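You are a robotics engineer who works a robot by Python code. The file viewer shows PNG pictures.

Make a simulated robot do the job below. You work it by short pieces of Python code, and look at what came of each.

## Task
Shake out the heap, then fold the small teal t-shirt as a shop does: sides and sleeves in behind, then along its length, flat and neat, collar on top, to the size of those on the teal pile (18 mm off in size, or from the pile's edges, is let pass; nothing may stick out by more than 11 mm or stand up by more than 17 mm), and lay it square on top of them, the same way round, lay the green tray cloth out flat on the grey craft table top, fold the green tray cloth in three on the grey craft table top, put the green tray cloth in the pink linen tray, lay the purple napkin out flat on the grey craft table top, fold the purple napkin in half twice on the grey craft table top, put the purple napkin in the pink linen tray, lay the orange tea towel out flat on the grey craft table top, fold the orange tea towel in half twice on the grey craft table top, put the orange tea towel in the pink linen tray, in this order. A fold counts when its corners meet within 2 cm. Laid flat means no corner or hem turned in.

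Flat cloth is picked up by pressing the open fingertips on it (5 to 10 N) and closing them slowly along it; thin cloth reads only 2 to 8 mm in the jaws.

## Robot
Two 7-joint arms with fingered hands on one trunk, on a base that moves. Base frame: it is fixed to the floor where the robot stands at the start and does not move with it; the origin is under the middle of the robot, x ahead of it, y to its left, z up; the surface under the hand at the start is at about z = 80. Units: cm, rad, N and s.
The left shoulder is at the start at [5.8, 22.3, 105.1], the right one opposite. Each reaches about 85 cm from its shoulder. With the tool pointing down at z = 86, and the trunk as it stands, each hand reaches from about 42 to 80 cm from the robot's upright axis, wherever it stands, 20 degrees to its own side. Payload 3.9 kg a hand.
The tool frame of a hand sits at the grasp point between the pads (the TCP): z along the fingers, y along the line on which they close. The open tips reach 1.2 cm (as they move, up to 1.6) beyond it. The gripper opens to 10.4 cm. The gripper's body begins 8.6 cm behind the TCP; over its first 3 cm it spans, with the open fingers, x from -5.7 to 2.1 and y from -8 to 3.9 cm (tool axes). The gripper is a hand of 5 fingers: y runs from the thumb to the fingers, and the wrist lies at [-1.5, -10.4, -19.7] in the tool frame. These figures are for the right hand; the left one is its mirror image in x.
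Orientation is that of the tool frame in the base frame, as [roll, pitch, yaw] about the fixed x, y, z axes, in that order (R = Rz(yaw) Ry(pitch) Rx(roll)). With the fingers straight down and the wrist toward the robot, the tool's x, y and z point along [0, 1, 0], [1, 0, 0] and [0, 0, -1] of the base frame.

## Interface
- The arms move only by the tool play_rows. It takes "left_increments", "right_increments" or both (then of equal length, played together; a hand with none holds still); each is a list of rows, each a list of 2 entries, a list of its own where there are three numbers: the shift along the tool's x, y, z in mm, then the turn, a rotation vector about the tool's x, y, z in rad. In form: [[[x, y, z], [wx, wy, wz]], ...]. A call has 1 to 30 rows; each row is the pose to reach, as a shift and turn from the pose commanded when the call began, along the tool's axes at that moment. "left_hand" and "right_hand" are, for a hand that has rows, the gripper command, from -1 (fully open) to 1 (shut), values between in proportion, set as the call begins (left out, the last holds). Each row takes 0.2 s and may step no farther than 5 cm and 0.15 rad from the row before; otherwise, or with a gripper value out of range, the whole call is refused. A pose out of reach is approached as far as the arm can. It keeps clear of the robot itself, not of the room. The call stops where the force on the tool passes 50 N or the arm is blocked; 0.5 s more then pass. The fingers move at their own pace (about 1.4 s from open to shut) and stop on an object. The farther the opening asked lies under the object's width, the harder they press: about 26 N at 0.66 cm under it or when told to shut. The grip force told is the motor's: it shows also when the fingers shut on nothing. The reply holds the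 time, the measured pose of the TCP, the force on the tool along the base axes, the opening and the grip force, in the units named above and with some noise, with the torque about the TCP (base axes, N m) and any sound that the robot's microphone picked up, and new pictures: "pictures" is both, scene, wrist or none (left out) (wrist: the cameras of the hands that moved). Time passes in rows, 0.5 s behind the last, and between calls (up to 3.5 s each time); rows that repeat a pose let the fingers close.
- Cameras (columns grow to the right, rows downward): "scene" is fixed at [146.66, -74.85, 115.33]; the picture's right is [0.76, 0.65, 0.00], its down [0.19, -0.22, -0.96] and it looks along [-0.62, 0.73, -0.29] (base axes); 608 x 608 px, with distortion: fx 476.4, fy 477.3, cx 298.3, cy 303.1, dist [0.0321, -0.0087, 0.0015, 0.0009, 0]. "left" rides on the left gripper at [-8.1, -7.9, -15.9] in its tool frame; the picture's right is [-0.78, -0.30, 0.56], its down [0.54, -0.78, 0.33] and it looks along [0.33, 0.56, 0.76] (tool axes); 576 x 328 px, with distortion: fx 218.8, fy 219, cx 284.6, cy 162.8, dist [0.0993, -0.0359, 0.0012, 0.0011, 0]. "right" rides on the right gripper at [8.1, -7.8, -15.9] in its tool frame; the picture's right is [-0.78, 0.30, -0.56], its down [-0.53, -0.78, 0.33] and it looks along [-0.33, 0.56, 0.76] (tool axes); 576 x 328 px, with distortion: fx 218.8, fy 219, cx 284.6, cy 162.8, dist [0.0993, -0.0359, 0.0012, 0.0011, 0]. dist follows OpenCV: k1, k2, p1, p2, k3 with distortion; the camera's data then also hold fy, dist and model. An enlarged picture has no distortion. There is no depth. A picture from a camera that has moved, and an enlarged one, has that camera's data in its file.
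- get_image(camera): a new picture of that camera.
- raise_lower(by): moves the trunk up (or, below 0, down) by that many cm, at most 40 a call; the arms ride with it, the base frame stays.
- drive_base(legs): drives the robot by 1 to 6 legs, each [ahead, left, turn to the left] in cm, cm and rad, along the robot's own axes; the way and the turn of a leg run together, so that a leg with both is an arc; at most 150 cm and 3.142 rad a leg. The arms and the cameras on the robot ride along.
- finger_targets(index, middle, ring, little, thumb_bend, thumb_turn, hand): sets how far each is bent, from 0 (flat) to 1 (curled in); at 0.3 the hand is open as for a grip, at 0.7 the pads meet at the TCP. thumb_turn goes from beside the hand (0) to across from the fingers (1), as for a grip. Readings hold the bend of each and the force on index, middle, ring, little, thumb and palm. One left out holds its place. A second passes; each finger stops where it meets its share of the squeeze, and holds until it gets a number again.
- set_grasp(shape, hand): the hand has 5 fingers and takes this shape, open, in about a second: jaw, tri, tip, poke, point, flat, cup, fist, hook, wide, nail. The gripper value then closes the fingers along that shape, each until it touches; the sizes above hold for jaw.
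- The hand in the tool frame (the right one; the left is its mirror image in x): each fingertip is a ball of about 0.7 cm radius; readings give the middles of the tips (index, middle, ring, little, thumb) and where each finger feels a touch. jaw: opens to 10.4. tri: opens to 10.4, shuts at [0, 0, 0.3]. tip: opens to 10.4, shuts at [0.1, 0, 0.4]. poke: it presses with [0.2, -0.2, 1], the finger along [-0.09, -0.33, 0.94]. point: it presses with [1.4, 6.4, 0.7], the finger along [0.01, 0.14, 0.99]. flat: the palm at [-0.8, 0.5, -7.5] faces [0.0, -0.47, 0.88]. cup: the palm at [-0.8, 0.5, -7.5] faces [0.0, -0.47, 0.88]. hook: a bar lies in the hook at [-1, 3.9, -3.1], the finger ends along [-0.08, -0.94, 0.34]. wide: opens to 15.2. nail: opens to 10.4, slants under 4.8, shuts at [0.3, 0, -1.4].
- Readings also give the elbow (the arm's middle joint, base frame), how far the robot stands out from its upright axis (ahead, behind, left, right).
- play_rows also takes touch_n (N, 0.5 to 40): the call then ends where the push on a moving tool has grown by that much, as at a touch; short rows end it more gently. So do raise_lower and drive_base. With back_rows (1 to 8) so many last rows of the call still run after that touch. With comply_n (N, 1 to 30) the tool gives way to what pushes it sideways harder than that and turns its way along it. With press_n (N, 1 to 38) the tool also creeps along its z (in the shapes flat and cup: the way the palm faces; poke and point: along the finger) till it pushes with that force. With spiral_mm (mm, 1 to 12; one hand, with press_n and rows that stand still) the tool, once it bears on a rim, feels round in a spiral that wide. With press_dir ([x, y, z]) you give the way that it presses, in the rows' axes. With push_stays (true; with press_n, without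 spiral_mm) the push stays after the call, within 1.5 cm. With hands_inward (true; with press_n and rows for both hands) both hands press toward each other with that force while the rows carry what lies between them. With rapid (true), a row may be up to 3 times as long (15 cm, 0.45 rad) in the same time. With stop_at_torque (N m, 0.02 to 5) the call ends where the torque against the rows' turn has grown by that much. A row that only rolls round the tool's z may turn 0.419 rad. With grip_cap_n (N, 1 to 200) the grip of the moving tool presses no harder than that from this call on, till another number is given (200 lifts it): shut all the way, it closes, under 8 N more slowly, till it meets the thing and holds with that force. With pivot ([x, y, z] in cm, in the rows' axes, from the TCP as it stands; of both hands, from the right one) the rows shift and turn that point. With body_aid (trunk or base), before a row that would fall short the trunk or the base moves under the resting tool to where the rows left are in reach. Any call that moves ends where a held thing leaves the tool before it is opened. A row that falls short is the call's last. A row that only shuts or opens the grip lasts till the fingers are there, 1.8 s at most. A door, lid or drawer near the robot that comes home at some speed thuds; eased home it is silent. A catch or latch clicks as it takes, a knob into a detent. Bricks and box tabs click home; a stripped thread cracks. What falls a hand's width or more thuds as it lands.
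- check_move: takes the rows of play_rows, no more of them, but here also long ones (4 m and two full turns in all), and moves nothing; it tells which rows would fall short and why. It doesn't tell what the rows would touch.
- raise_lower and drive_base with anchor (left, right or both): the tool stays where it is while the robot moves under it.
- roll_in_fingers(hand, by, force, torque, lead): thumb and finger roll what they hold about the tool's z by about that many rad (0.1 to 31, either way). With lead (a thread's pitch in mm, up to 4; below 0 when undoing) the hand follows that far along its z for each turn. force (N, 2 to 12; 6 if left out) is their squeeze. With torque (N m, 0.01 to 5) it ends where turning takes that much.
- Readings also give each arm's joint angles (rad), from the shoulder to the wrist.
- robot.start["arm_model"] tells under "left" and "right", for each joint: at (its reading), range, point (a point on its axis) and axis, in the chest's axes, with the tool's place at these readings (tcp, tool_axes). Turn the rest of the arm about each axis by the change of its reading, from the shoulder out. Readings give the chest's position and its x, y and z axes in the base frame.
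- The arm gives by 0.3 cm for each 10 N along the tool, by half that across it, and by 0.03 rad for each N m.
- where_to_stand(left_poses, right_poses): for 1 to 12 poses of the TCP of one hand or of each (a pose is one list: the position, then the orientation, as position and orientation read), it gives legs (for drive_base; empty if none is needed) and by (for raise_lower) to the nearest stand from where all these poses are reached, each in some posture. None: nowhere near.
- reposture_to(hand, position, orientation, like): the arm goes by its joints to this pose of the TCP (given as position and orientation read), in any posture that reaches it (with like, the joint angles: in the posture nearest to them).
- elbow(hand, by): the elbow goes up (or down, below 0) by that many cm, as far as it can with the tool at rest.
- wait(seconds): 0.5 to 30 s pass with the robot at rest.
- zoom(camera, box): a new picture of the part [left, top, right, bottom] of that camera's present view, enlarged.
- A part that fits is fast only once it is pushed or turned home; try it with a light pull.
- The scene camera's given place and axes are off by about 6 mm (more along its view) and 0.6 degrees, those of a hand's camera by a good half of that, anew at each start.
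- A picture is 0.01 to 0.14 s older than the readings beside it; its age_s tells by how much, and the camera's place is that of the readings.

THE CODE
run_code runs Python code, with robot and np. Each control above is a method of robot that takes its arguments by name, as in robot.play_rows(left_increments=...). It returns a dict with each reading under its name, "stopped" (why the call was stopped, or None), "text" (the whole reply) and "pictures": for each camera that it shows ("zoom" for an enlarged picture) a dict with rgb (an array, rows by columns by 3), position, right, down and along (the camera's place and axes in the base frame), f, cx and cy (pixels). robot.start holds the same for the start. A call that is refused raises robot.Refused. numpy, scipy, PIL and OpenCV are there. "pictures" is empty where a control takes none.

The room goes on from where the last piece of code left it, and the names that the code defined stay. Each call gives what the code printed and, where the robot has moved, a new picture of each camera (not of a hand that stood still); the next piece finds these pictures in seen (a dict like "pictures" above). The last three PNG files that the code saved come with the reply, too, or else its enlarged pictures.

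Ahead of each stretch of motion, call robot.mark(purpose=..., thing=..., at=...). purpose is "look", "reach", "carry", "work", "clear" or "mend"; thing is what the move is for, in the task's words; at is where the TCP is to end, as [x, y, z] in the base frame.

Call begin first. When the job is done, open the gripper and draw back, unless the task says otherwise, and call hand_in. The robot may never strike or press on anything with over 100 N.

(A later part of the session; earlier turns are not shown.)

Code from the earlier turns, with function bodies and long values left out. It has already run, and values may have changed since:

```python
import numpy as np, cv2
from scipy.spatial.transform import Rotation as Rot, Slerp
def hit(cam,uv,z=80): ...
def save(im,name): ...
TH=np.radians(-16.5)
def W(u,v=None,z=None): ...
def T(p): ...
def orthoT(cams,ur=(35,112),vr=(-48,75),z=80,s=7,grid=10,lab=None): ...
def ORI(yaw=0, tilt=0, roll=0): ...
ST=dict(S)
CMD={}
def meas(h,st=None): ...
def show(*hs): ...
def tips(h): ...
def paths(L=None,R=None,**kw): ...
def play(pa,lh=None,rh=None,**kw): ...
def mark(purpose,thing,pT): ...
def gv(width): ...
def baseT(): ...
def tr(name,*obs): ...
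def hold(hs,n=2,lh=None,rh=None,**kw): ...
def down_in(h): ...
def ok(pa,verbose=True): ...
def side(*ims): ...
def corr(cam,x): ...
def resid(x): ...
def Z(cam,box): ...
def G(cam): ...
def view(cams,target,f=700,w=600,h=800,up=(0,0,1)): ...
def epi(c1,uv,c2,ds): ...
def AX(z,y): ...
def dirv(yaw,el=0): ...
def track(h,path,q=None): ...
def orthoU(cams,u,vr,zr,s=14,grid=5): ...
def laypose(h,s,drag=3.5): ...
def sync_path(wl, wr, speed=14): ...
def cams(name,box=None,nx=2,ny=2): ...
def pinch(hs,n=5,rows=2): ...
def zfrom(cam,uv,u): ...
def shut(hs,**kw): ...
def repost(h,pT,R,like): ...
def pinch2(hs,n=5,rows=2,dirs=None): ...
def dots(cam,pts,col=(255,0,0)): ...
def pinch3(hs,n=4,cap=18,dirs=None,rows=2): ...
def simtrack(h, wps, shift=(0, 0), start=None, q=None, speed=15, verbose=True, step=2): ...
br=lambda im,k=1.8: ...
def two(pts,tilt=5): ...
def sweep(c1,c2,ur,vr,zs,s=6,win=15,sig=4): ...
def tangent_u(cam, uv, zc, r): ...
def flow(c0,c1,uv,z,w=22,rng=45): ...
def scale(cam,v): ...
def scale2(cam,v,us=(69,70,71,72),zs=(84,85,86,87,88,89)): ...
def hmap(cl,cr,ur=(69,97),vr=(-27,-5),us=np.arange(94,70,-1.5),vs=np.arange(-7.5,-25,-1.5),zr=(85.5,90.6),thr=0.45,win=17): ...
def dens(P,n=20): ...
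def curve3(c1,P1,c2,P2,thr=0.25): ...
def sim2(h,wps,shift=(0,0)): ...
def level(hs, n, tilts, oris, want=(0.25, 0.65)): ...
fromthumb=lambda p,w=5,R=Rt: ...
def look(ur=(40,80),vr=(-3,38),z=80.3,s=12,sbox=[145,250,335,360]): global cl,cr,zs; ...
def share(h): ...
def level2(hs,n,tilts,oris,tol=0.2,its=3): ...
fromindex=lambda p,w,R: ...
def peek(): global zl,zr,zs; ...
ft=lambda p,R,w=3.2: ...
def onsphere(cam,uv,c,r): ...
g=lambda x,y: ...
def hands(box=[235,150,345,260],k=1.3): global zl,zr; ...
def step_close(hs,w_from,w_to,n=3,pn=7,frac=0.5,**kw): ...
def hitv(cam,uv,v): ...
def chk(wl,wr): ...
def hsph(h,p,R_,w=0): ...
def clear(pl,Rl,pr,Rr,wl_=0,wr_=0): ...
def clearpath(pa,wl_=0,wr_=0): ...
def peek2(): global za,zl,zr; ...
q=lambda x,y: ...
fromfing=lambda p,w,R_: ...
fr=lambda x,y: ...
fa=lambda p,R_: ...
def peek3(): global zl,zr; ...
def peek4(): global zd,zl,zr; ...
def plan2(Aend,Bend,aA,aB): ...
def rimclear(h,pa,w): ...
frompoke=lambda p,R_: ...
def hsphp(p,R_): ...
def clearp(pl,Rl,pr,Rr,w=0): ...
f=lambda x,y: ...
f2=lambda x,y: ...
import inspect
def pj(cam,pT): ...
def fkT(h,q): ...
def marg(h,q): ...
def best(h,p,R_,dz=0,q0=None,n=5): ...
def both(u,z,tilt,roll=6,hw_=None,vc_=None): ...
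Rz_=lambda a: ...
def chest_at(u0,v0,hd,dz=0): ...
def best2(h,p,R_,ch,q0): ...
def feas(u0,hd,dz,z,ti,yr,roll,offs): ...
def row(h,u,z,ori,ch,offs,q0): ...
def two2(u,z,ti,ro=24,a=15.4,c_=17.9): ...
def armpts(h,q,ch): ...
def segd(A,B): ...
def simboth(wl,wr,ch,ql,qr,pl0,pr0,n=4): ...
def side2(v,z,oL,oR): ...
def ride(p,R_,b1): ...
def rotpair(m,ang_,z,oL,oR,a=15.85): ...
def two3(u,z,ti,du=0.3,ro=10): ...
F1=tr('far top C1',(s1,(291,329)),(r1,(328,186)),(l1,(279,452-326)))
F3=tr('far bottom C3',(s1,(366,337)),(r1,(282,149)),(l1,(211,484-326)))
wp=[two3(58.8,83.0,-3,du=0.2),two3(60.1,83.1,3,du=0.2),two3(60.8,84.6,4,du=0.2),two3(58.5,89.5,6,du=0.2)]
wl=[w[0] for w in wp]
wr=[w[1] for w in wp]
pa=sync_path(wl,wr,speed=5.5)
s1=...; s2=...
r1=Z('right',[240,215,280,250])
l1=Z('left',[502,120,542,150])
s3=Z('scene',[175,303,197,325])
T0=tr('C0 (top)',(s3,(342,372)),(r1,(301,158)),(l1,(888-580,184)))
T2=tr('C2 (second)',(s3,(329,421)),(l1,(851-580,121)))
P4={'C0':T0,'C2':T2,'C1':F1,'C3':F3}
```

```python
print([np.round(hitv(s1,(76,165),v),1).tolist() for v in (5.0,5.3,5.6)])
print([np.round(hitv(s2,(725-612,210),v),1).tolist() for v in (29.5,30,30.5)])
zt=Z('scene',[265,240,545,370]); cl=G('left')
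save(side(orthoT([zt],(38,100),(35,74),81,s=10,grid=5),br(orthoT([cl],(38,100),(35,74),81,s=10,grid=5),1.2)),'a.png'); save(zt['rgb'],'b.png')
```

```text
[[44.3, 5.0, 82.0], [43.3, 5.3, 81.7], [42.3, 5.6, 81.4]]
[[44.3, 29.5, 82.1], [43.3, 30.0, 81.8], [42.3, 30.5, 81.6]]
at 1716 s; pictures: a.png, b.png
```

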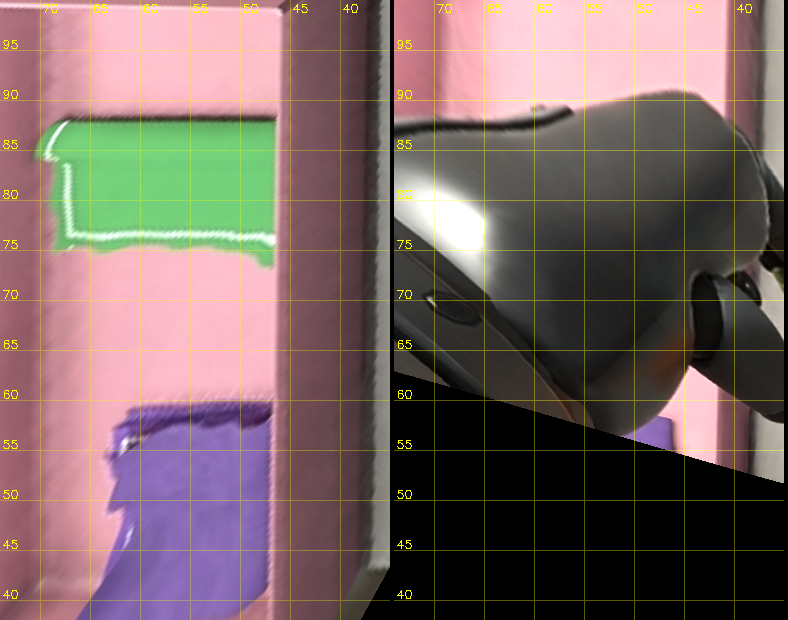

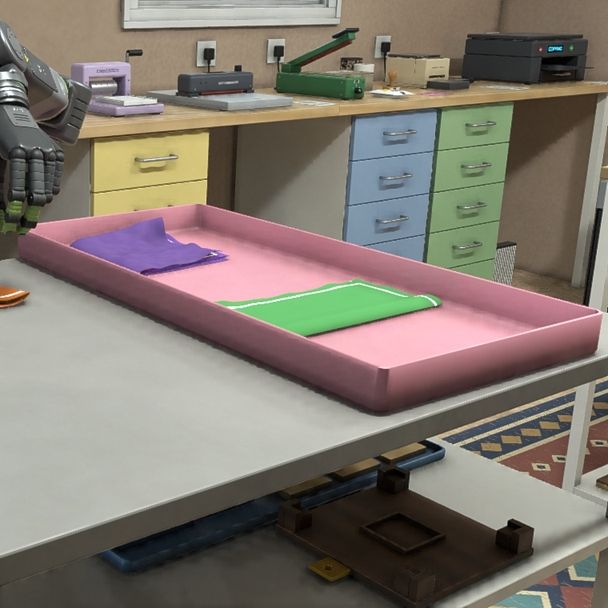

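```python
RPL=ORI(0,-6,-7); RPR=ORI(0,-6,7)
qL_=fromfing((49,26.9,82.3),2.2,RPL); qR_=fromfing((49,8.3,82.3),2.2,RPR)
wl=[(qL_+[2.5,0.3,4],ORI(0,0,-10)),(qL_,RPL)]; wr=[(qR_+[2.5,-0.3,4],ORI(0,0,10)),(qR_,RPR)]
RPL=ORI(0,-6,-10); RPR=ORI(0,-6,10); wl[1]=(qL_,RPL); wr[1]=(qR_,RPR)
pa=sync_path(wl,wr,speed=9); clearpath(pa,2.2,2.2)
if ok(pa):
    mark('reach','orange tea towel',qR_)
    play(pa); hold(['left','right'],3,press_n=2.2,press_dir=[0,0,1]); show()
    a=T(CMD['left'][0]); b=T(CMD['right'][0])
    mark('work','orange tea towel',b+[-4.8,0,0])
    pa=sync_path([(a+[-4.8,0,0],RPL)],[(b+[-4.8,0,0],RPR)],speed=3.5); play(pa,press_n=2.2,press_dir=[0,float(down_in('left')[1]),1.0]); show()
    zs=Z('scene',[130,220,310,370]); save(zs['rgb'],'c.png')
    zl=Z('left',[245,130,405,328]); zr=Z('right',[175,130,335,328]); save(side(br(zl['rgb'],1.3),br(zr['rgb'],1.2)),'a.png')
    s1=Z('scene',[150,282,200,328]); save(br(s1['rgb'],1.3),'b.png')
```

```text
clearance (3.7, 21, 21) row 8 of 9
OK
L T [47.14 26.68 82.77] ytr [ 0.2 -5.9 -9.9] F [-0.2 -0.1  0.2] w 2.16 gf 0.0 ff [0.1, 0.0, 0.0, 0.0, 0.1, 0.0] q [ 1.39  0.61 -1.14  1.81  0.91 -1.46  1.14]
R T [47.31  8.32 82.59] ytr [-0.1 -6.  10.1] F [0.5 0.3 0.3] w 2.21 gf 0.1 ff [0.0, 0.0, 0.0, 0.0, 0.0, 0.0] q [ 1.9   0.63 -1.81  1.79  1.16 -1.06  1.38]
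  t 1719.5 stopped None
L T [42.48 26.51 82.07] ytr [-0.2 -5.8 -9.8] F [ 0.3 -0.2 -0.1] w 2.16 gf 0.0 ff [0.0, 0.0, 0.1, 0.0, 0.1, 0.0] q [ 1.34  0.66 -1.14  2.    0.88 -1.51  1.24]
R T [42.61  8.46 81.93] ytr [-0.2 -5.8 10.1] F [ 0.1 -0.5  0.3] w 2.19 gf 0.0 ff [0.0, 0.1, 0.0, 0.0, 0.1, 0.0] q [ 1.89  0.69 -1.81  1.98  1.08 -1.12  1.51]
  t 1721.6 stopped None
at 1722 s; pictures: scene, right, left, c.png, a.png, b.png
```

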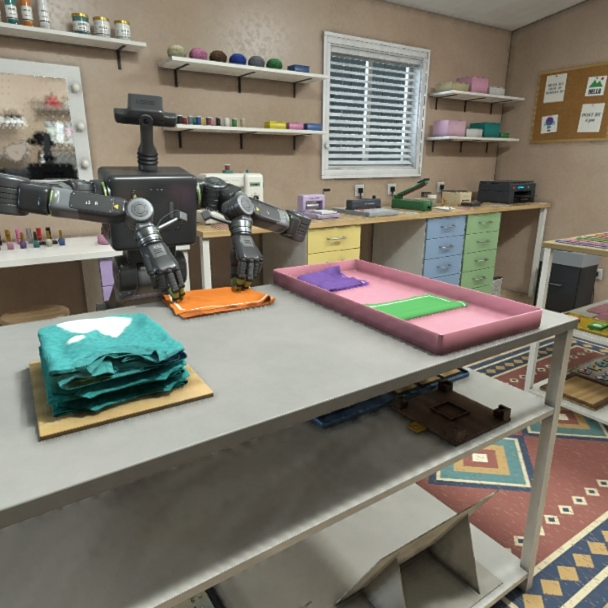

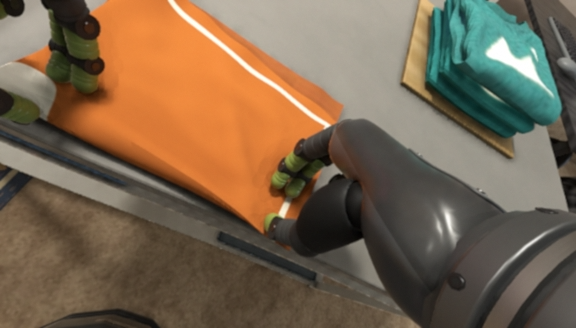

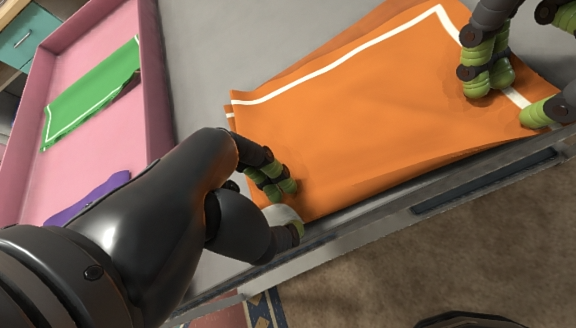

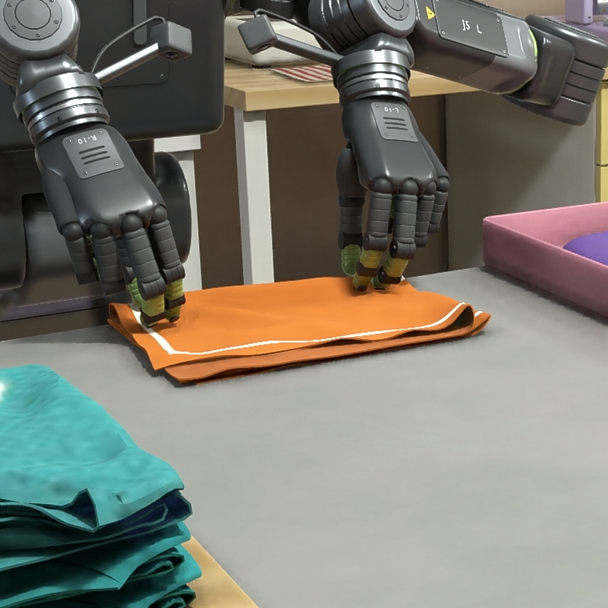

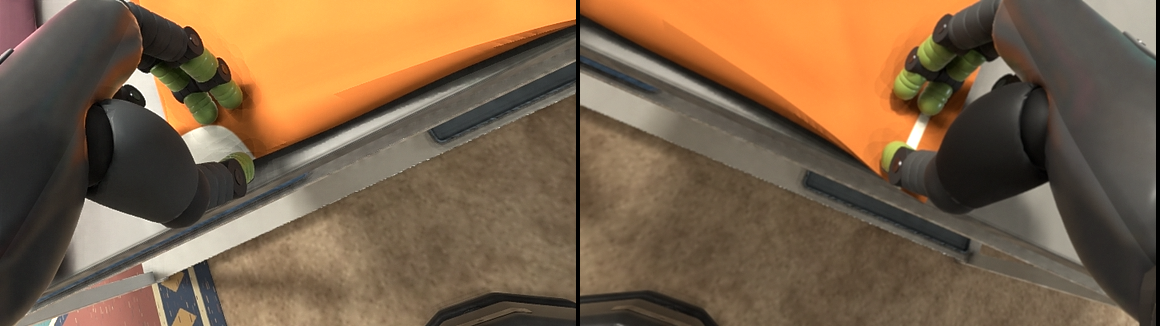

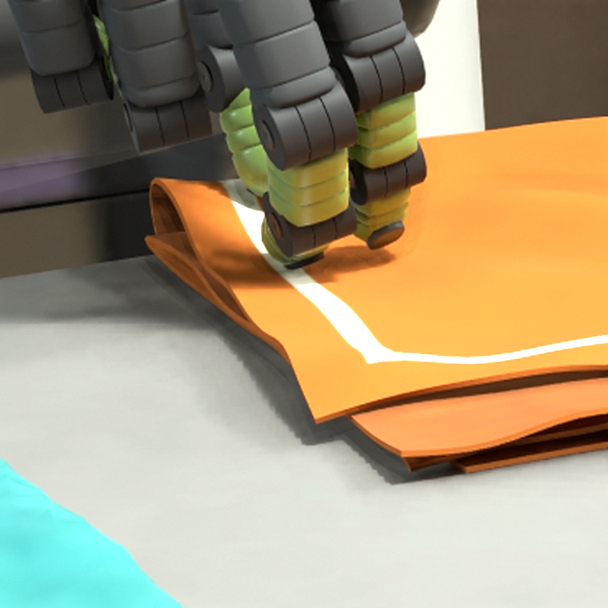

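```python
mark('mend','orange tea towel',(51,8,85))
a=T(CMD['left'][0]); b=T(CMD['right'][0])
wl=[(a+[0,0,1.8],RPL),(np.array([47,27.0,85.6]),RPL),(np.array([51,27.2,85.]),RPL)]; wr=[(b+[0,0,1.8],RPR),(np.array([47,8.2,85.6]),RPR),(np.array([51,8.0,85.]),RPR)]
pa=sync_path(wl,wr,speed=9); clearpath(pa,2.2,2.2)
if ok(pa): play(pa)
s1=Z('scene',[155,287,200,328]); s2=Z('scene',[240,272,290,312]); save(side(br(s1['rgb'],1.3),br(s2['rgb'],1.3)),'b.png')
l1=Z('left',[440,40,540,120]); l2=Z('left',[235,130,315,210]); r1=Z('right',[250,140,330,220]); r2=Z('right',[20,10,120,110])
save(np.concatenate([side(br(l1['rgb'],1.2),br(r1['rgb'],1.2)),side(br(l2['rgb'],1.2),br(r2['rgb'],1.2))],0),'a.png')
```

```text
clearance (3.0, 21, 21) row 0 of 7
OK
at 1724 s; pictures: scene, right, left, b.png, a.png
```

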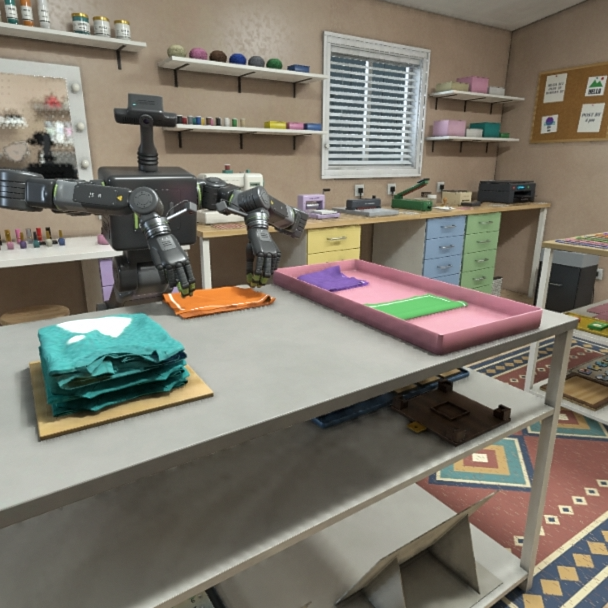

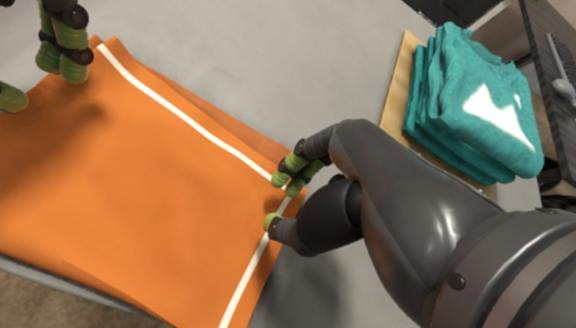

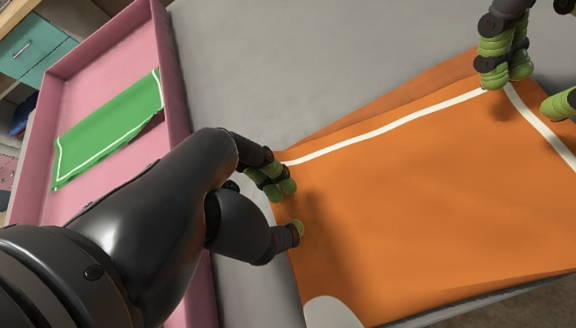

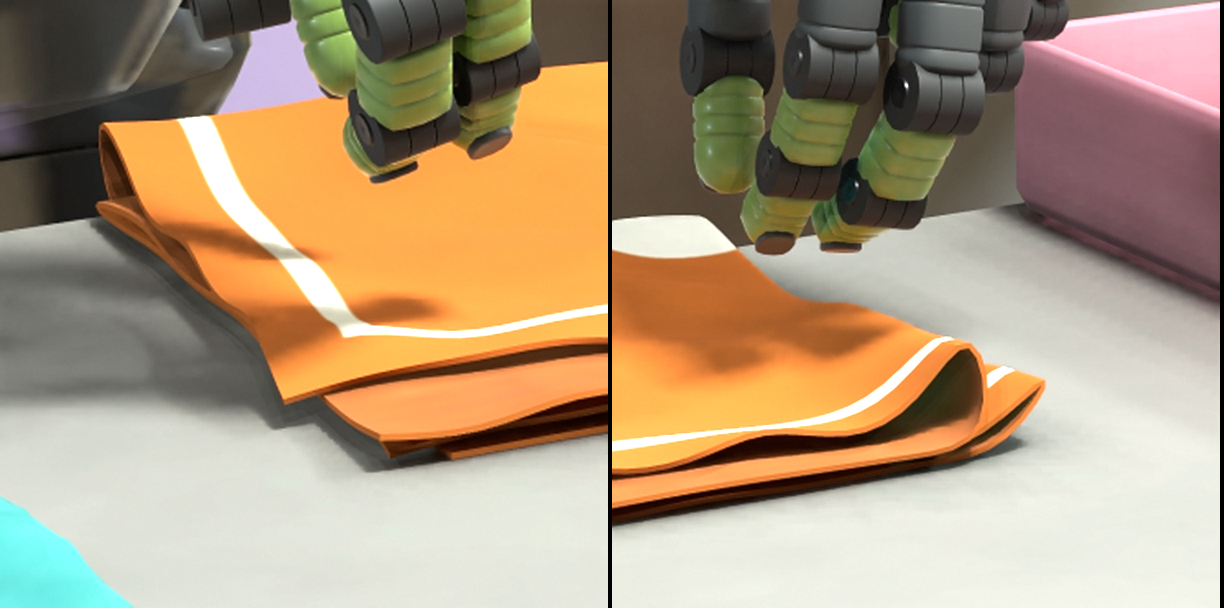

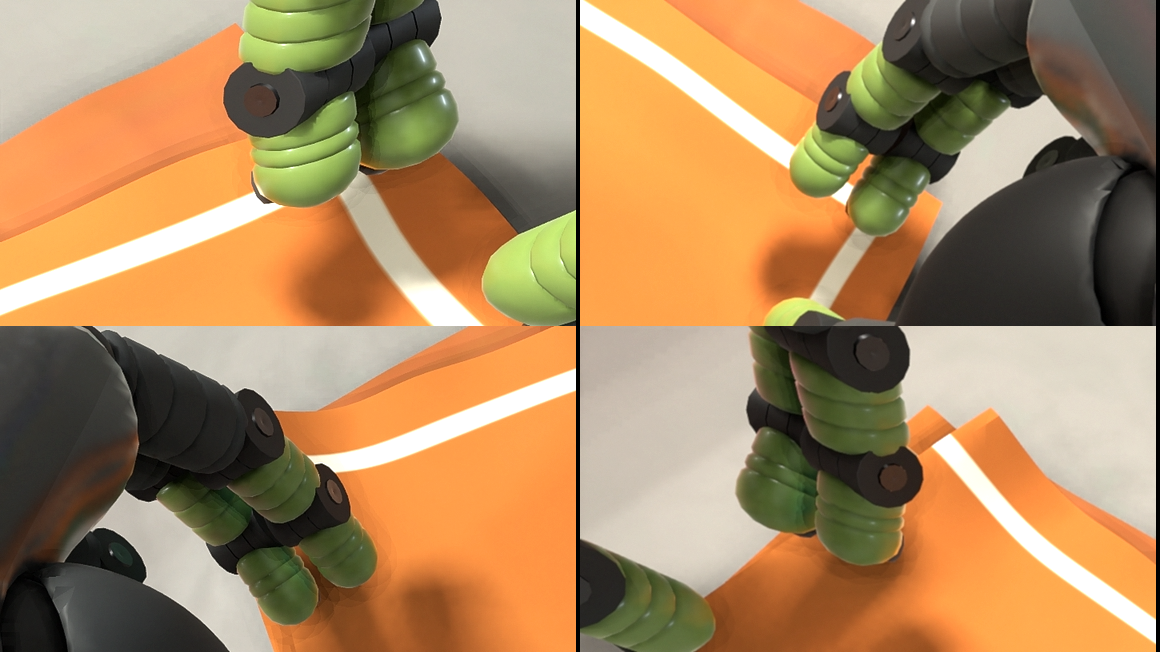

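```python
T0=tr('C0 (top)',(s1,(285,402)),(r1,(942-580,203))); T2=tr('C2',(s1,(383,440)),(l1,(237,24)))
print('C1',np.round(T(hit(s1,(390,457),80.1)),1),'C3',np.round(T(hit(s1,(448,458),80.05)),1),'old',pj(s1,F1),pj(s1,F3))
tr('top crease end',(s2,(968-612,345)),(r2,(993-580,409-326))); tr('bottom crease end',(s2,(1045-612,381)),(r2,(928-580,406-326)))
tr('stripe corner',(s1,(345,338)),(r1,(862-580,222)))
```

```text
C0 (top) [55.31  4.34 80.44] [0.05 0.05]
C2 [58.33  4.96 80.52] [0.14 0.14]
C1 [58.3  5.2 80.1] C3 [58.7  6.1 80. ] old [412.6 454.2] [478.9 460.9]
top crease end [58.73 27.78 82.53] [0.03 0.03]
bottom crease end [58.49 29.77 81.37] [0.05 0.05]
stripe corner [53.46  6.3  80.79] [0.13 0.13]
at 1724 s; pictures: none, as the robot has not moved
```

```python
RPR=ORI(0,-10,16)
def frommid(p,w,R_): return np.array(p,float)-T(R_@np.array([-0.9,w/2+0.72,0.37]))
print(np.round(tips('right')[1]-T(meas('right')[0]),2),np.round(T(CMD['right'][1]@np.array([-0.9,2.2/2+0.72,0.37])),2))
M0=np.array([53.4,6.0,81.27])
wr=[(frommid(M0+[-0.2,0,1.5],2.2,RPR),RPR),(frommid(M0,2.2,RPR),RPR)]
pa=paths(R=wr,speed=4); clearpath(pa,2.2,2.2); S,r_=hsph('right',wr[-1][0],RPR,2.2); print(np.round(S[:3],2))
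mark('mend','orange tea towel',frommid(M0+[3,1.2,0],2.2,RPR))
if ok(pa):
    play(pa); print(np.round(tips('right')[[0,1,4]],2).tolist(),np.round(T(ST['right_wrist_force']),1))
    s0=Z('scene',[160,292,200,328])
    play(paths(R=[(frommid(M0+[1.7,0.7,0],2.2,RPR),RPR)],speed=2.5)); print(np.round(tips('right')[[0,1,4]],2).tolist(),np.round(T(ST['right_wrist_force']),1))
    s1=Z('scene',[160,292,200,328]); save(side(br(s0['rgb'],1.3),br(s1['rgb'],1.3)),'b.png')
    r1=Z('right',[240,130,340,230]); l1=Z('left',[440,40,540,120]); save(side(br(l1['rgb'],1.2),br(r1['rgb'],1.2)),'a.png')
```

```text
[ 1.75 -0.7  -0.67] [ 1.76 -0.82 -0.71]
clearance (5.0, 21, 21) row 0 of 6
[[53.47  7.63 81.75]
 [53.38  5.99 81.29]
 [49.89  6.85 82.21]]
OK
[[53.49, 7.78, 81.74], [53.33, 6.1, 81.36], [49.84, 6.94, 82.24]] [ 1.3 -0.6  0.6]
[[55.13, 8.52, 81.63], [55.09, 6.84, 81.22], [51.49, 7.68, 82.11]] [-0.1 -0.7  2.2]
at 1726 s; pictures: scene, right, b.png, a.png
```

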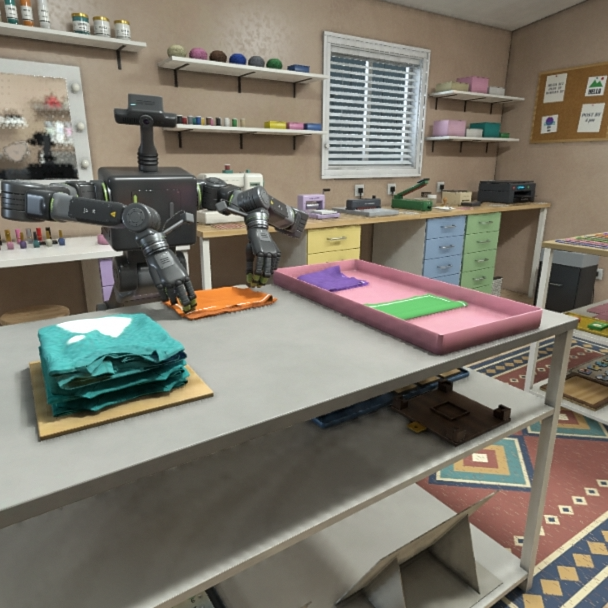

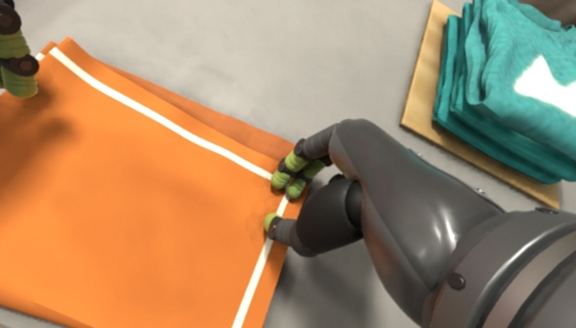

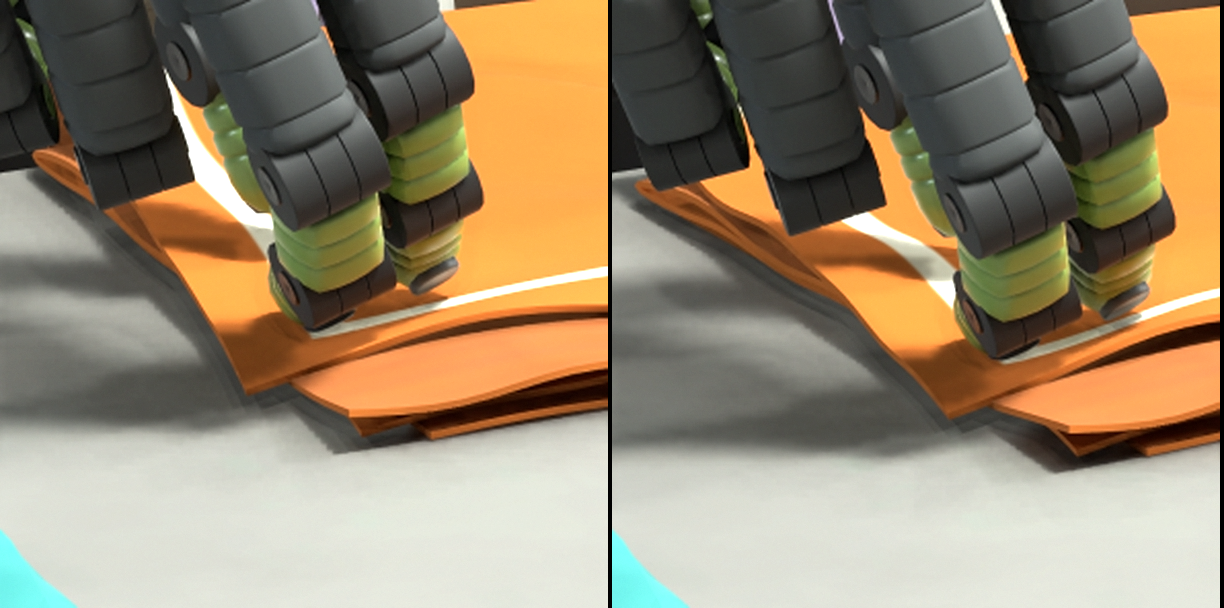

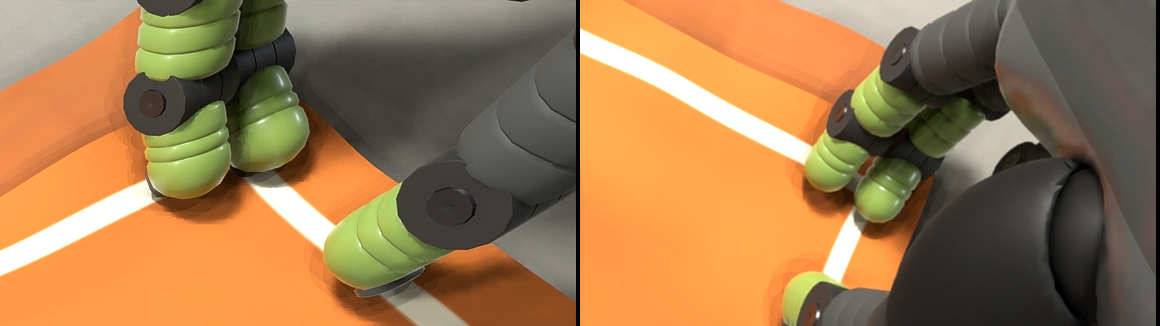

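```python
RS=ORI(0,8,4); b=T(CMD['right'][0])
wr=[(b+[0,0,2.0],RPR),(np.array([47,7.3,87]),ORI(0,0,10)),(np.array([38,7.5,86.3]),RS)]
pa=paths(R=wr,speed=11); clearpath(pa,2.2,2.2); print(sim2('right',wr))
mark('mend','orange tea towel',wr[-1][0])
if ok(pa):
    play(pa)
    s1=Z('scene',[155,283,205,330]); s2=Z('scene',[240,272,290,312]); save(side(br(s1['rgb'],1.3),br(s2['rgb'],1.3)),'b.png')
    cl=G('left'); cr=G('right'); save(side(br(cl['rgb'],1.2),br(cr['rgb'],1.1)),'a.png')
```

```text
clearance (5.8, 21, 21) row 3 of 10
(np.float64(0.0), array([ 1.85,  0.58, -1.8 ,  1.46,  0.83, -1.38,  1.07]), array([ 1.97,  0.73, -1.73,  2.3 ,  1.41, -1.  ,  1.72]), array([ 1.97,  0.72, -1.8 ,  2.3 ,  0.83, -1.38,  1.72]), array([ 22., -25., 109.]))
OK
at 1729 s; pictures: scene, right, b.png, a.png
```

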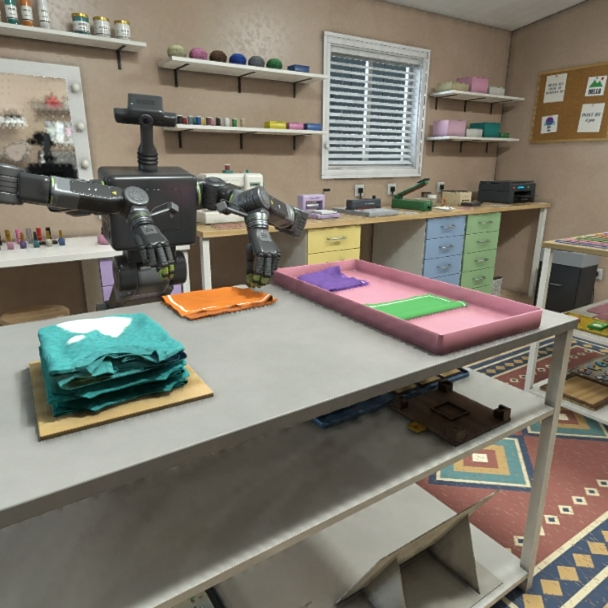

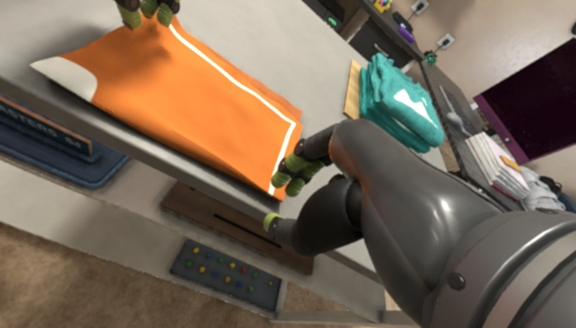

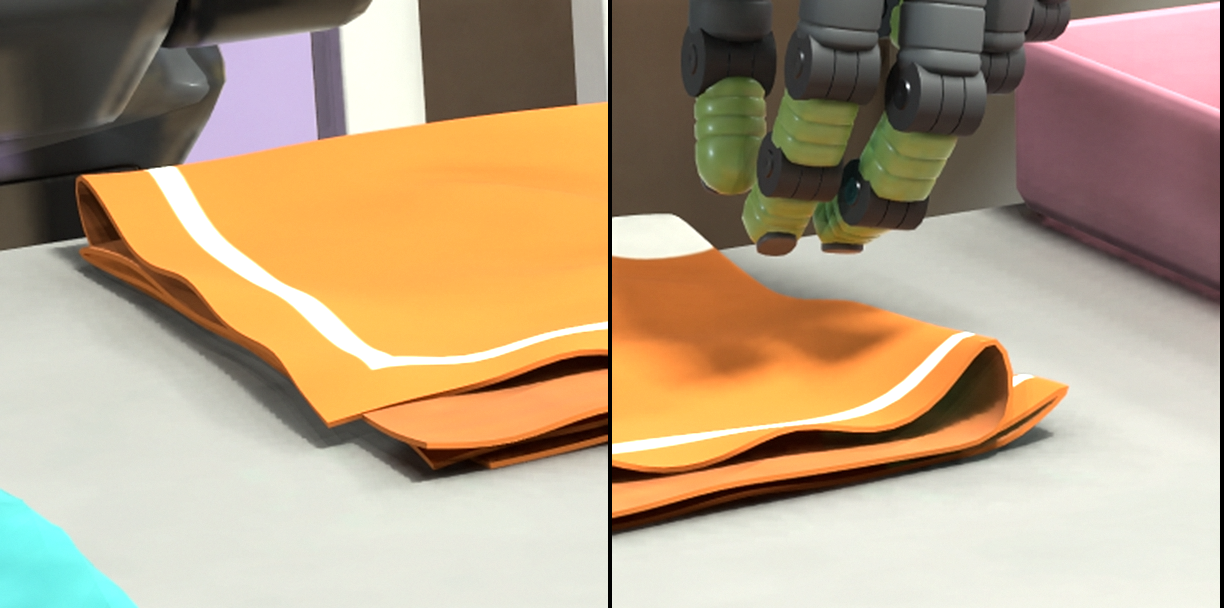

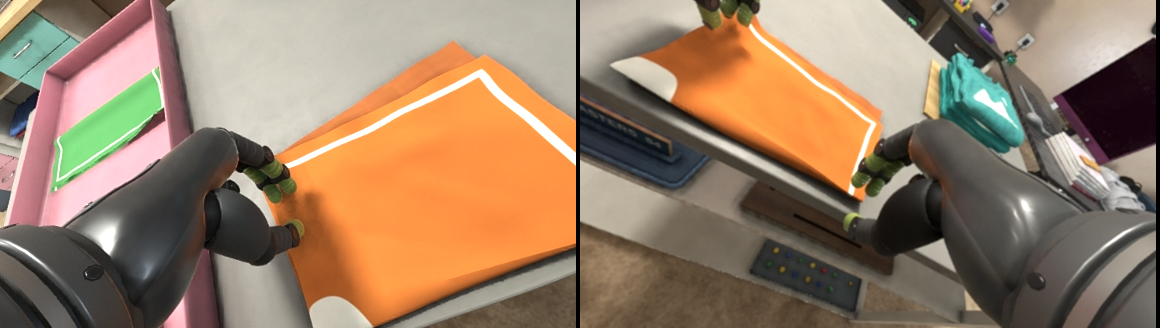

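```python
r1=Z('right',[260,175,300,210]); r2=Z('right',[275,98,320,133]); l1=Z('left',[435,30,505,80]); save(np.concatenate([side(br(r1['rgb'],1.2),br(r2['rgb'],1.2)),side(br(l1['rgb'],1.2),br(l1['rgb'],1.2))],0),'a.png')
tr('C0',(s1,(329,426)),(cl,(486,55.5))); tr('C2',(s1,(427,446)),(cl,(455,42))); tr('stripe at loop top',(s1,(150,170)),(cr,(272,193)))
print('C1',np.round(T(hit(s1,(433,469),80.1)),1),'C3',np.round(T(hit(s1,(492,467),80.05)),1))
print('inner crease',[np.round(hitv(s1,(82,255),v),1).tolist() for v in (4.2,4.6,5.0)])
```

```text
C0 [56.98  5.12 80.37] [0.13 0.13]
C2 [59.85  6.03 80.6 ] [0.13 0.13]
stripe at loop top [41.63  6.78 81.55] [0.04 0.04]
C1 [60.   6.2 80.1] C3 [60.3  7.3 80. ]
inner crease [[45.1, 4.2, 80.9], [43.8, 4.6, 80.5], [42.4, 5.0, 80.1]]
at 1729 s; pictures: a.png
```

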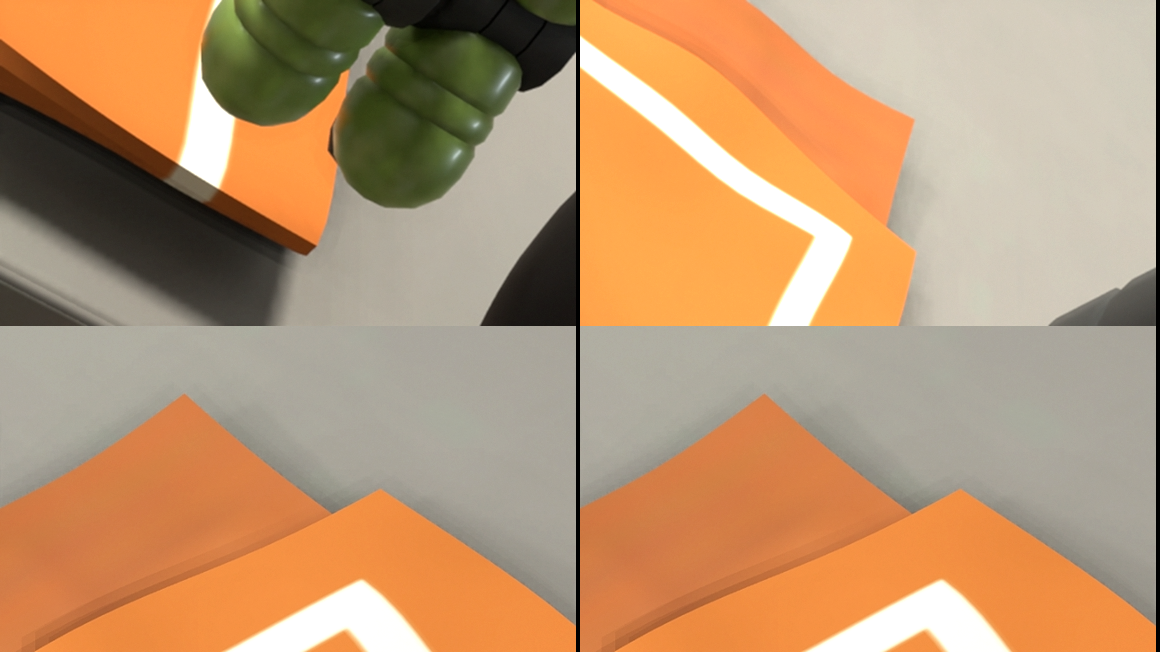

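```python
RS=ORI(0,-2,2)
F_=lambda u,z: (fromfing((u,7.6,z),2.2,RS),RS)
pa=paths(R=[F_(39.3,83.6),F_(39.9,81.95)],speed=6); play(pa)
mark('mend','orange tea towel',F_(45.5,81.9)[0])
pa=paths(R=[F_(41.5,82.05),F_(43.2,82.15),F_(45.2,81.95)],speed=3); play(pa); print(np.round(tips('right')[[0,1,4]],2).tolist(),np.round(T(ST['right_wrist_force']),1))
s1=Z('scene',[155,283,205,330]); cl=G('left'); save(br(s1['rgb'],1.3),'b.png'); save(side(br(cl['rgb'],1.2),br(G('right')['rgb'],1.1)),'a.png')
```

```text
[[45.01, 8.69, 82.07], [45.23, 6.79, 82.14], [41.44, 7.74, 82.23]] [-0.2 -1.1  2.5]
at 1733 s; pictures: scene, right, b.png, a.png
```

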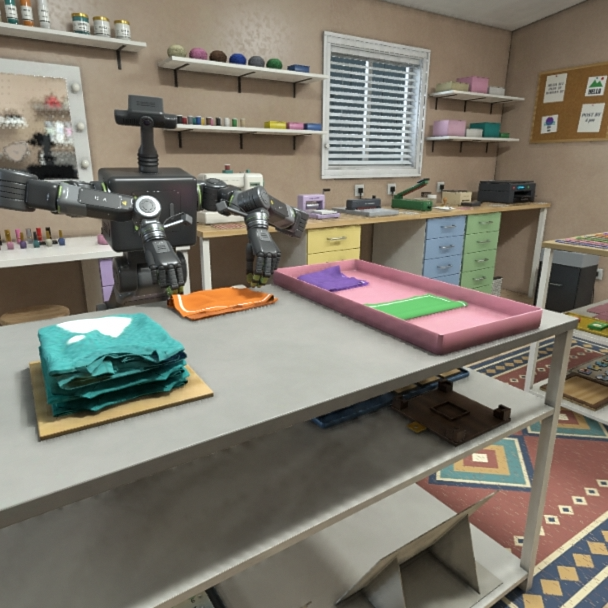

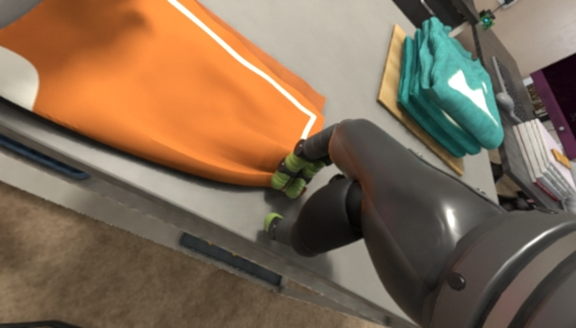

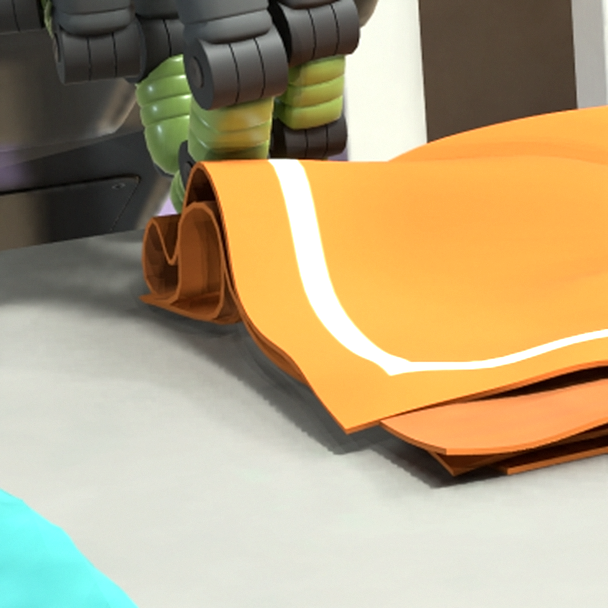

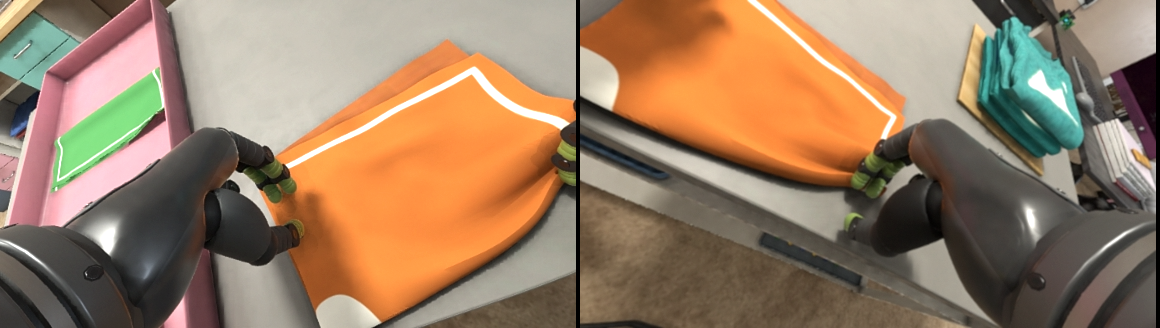

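```python
RT=ORI(0,20,10); b=T(CMD['right'][0])
wr=[(b+[-0.4,0,1.2],RS),(b+[0.5,-0.5,4.2],ORI(0,4,4)),(np.array([52,5.8,86.3]),ORI(0,14,8)),(fromthumb((56.5,5.2,83.2),2.2,RT),RT)]
pa=paths(R=wr,speed=10); clearpath(pa,2.2,2.2)
mark('mend','orange tea towel',wr[-1][0])
if ok(pa):
    play(pa); print(np.round(tips('right')[[0,1,4]],2).tolist())
    s1=Z('scene',[160,283,210,333]); cl=G('left'); l1=Z('left',[425,25,525,95]); r1=Z('right',[240,190,320,270])
    save(br(s1['rgb'],1.3),'b.png'); save(side(br(l1['rgb'],1.2),br(r1['rgb'],1.2)),'a.png')
```

```text
clearance (7.5, 21, 21) row 0 of 102
Traceback (most recent call last):
  File "code617", line 5, in <module>
    if ok(pa):
       ~~^^^^
  File "code50", line 3, in ok
    t=check(pa)['text']; g=t.startswith('every')
      ~~~~~^^^^
  File "code7", line 94, in check
    r=robot.check_move(**{h+'_increments':torows(CMD[h],[pa[h][i] for i in idx]) for h in pa}); return r
Refused: 1518.6374842731086 is not a number from -1500 to 1500
at 1733 s; pictures: none, as the robot has not moved
```

```python
print([np.round(w[0],1) for w in wr]); print(len(pa['right']),np.round(T(pa['right'][0][0]),1),np.round(T(pa['right'][-1][0]),1)); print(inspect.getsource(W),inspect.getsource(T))
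```

```text
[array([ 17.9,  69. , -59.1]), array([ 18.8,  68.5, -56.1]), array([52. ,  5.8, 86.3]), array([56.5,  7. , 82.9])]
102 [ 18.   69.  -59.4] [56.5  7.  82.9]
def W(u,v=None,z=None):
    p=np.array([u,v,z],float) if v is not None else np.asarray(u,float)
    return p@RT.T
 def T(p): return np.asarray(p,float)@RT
at 1733 s; pictures: none, as the robot has not moved
```

```python
RT=Rot.from_euler('z',TH).as_matrix(); print(np.degrees(TH),np.round(tips('right')[[0,1,4]],2).tolist(),np.round(baseT(),2))
assert np.linalg.norm(tips('right')[0]-[45.01,8.69,82.07])<0.1
Rth=ORI(0,20,10); b=T(CMD['right'][0])
wr=[(b+[-0.4,0,1.2],RS),(b+[0.5,-0.5,4.2],ORI(0,4,4)),(np.array([52,5.8,86.3]),ORI(0,14,8)),(fromthumb((56.5,5.2,83.2),2.2,Rth),Rth)]
print([np.round(w[0],1).tolist() for w in wr])
pa=paths(R=wr,speed=10); clearpath(pa,2.2,2.2)
mark('mend','orange tea towel',wr[-1][0])
if len(pa['right'])<25 and ok(pa):
    play(pa); print(np.round(tips('right')[[0,1,4]],2).tolist())
    s1=Z('scene',[160,283,210,333]); cl=G('left'); l1=Z('left',[425,25,525,95]); r1=Z('right',[240,190,320,270])
    save(br(s1['rgb'],1.3),'b.png'); save(side(br(l1['rgb'],1.2),br(r1['rgb'],1.2)),'a.png')
```

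```text
-16.5 [[45.01, 8.69, 82.07], [45.23, 6.79, 82.14], [41.44, 7.74, 82.23]] [-8.95 17.43 -0.29]
[[43.0, 7.6, 83.6], [43.9, 7.1, 86.6], [52.0, 5.8, 86.3], [58.1, 5.2, 84.1]]
clearance (6.9, 21, 21) row 7 of 12
OK
[[59.81, 6.13, 84.38], [59.93, 4.46, 84.12], [56.33, 5.25, 83.09]]
at 1736 s; pictures: scene, right, b.png, a.png
```

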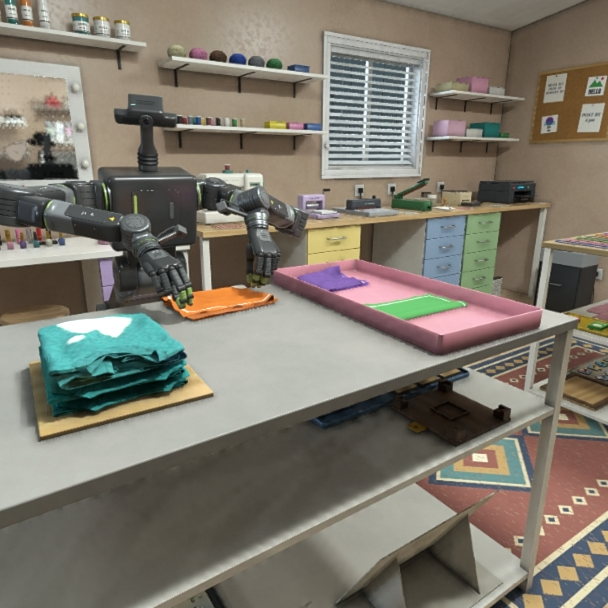

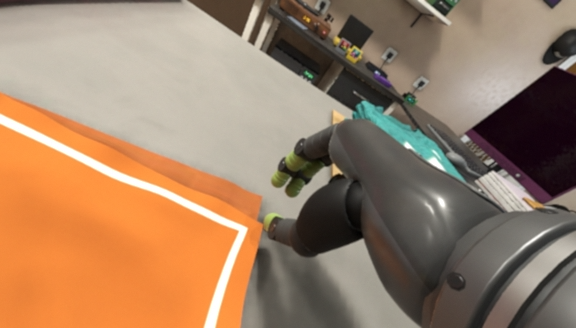

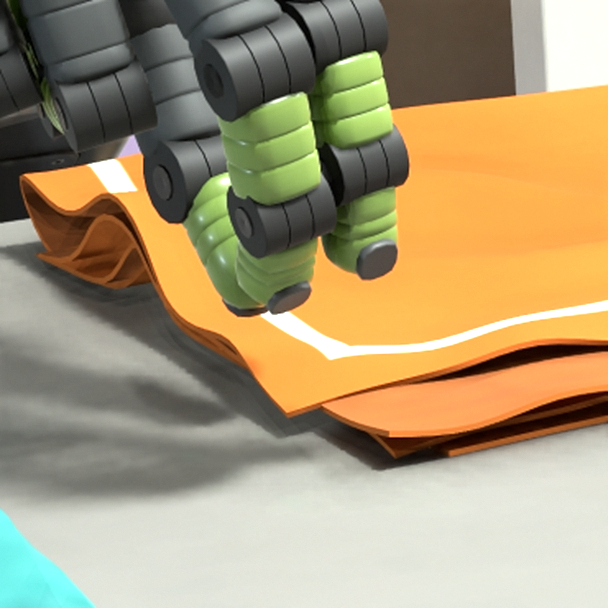

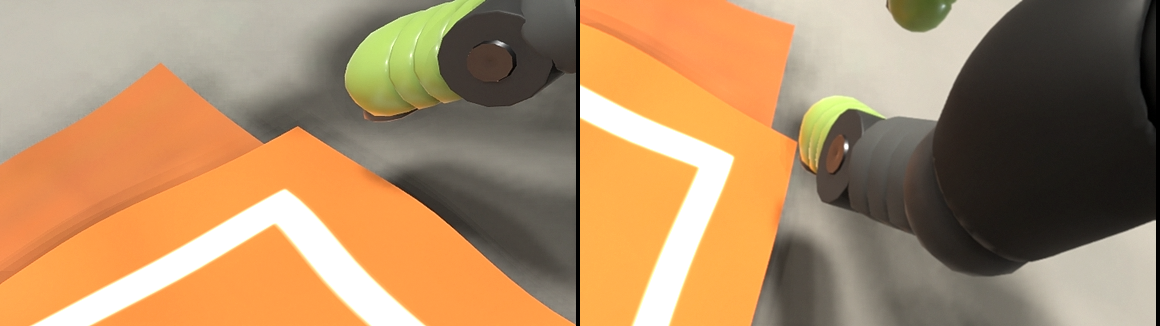

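```python
T0=tr('C0',(s1,(288,415)),(l1,(297,127)),(r1,(797-580,143))); T2=tr('C2',(s1,(388,436)),(l1,(160,64)),(r1,(794-580,24)))
print('C1',np.round(T(hit(s1,(395,459),80.1)),1),'C3',np.round(T(hit(s1,(448,457),80.05)),1))
print('2nd layer edge where it goes under',np.round(T(hit(r1,(777-580,131),80.4)),1),np.round(T(hit(l1,(262,143),80.4)),1))
for uv in [(785-580,200),(770-580,260),(752-580,320)]: print('top edge',np.round(T(hit(r1,uv,80.5)),1))
```

```text
C0 [57.86  5.24 80.42] [0.1  0.1  0.07]
C2 [60.83  6.19 80.68] [0.06 0.12 0.11]
C1 [60.7  6.4 80.1] C3 [60.9  7.3 80. ]
2nd layer edge where it goes under [58.   5.7 80.4] [57.8  5.9 80.4]
top edge [56.4  5.1 80.5]
top edge [55.   5.1 80.5]
top edge [53.7  5.1 80.5]
at 1736 s; pictures: none, as the robot has not moved
```

```python
off=np.array([56.5,5.2,83.2])-tips('right')[4]; print(np.round(off,2))
P0=np.array([57.75,5.0,81.15])
play(paths(R=[(fromthumb(P0+[0,0,0.9],2.2,Rth),Rth),(fromthumb(P0,2.2,Rth),Rth)],speed=3.5))
hold(['right'],5,press_n=2,press_dir=down_in('right')); print(np.round(tips('right')[4],2),np.round(T(ST['right_wrist_force']),1))
sA=Z('scene',[170,298,205,330])
b=T(CMD['right'][0]); play(paths(R=[(b+[1.5,0.15,0],Rth)],speed=2.2),press_n=2,press_dir=down_in('right')); print(np.round(tips('right')[4],2),np.round(T(ST['right_wrist_force']),1))
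s1=Z('scene',[170,298,205,330]); l1=Z('left',[425,25,525,95]); r1=Z('right',[240,190,320,270])
save(side(br(sA['rgb'],1.3),br(s1['rgb'],1.3)),'b.png'); save(side(br(l1['rgb'],1.2),br(r1['rgb'],1.2)),'a.png')
```

```text
[ 0.17 -0.05  0.11]
[57.53  4.87 81.  ] [ 0.4 -0.3  2.6]
[59.02  5.16 80.98] [-1.9  0.1  1.1]
at 1740 s; pictures: scene, right, b.png, a.png
```

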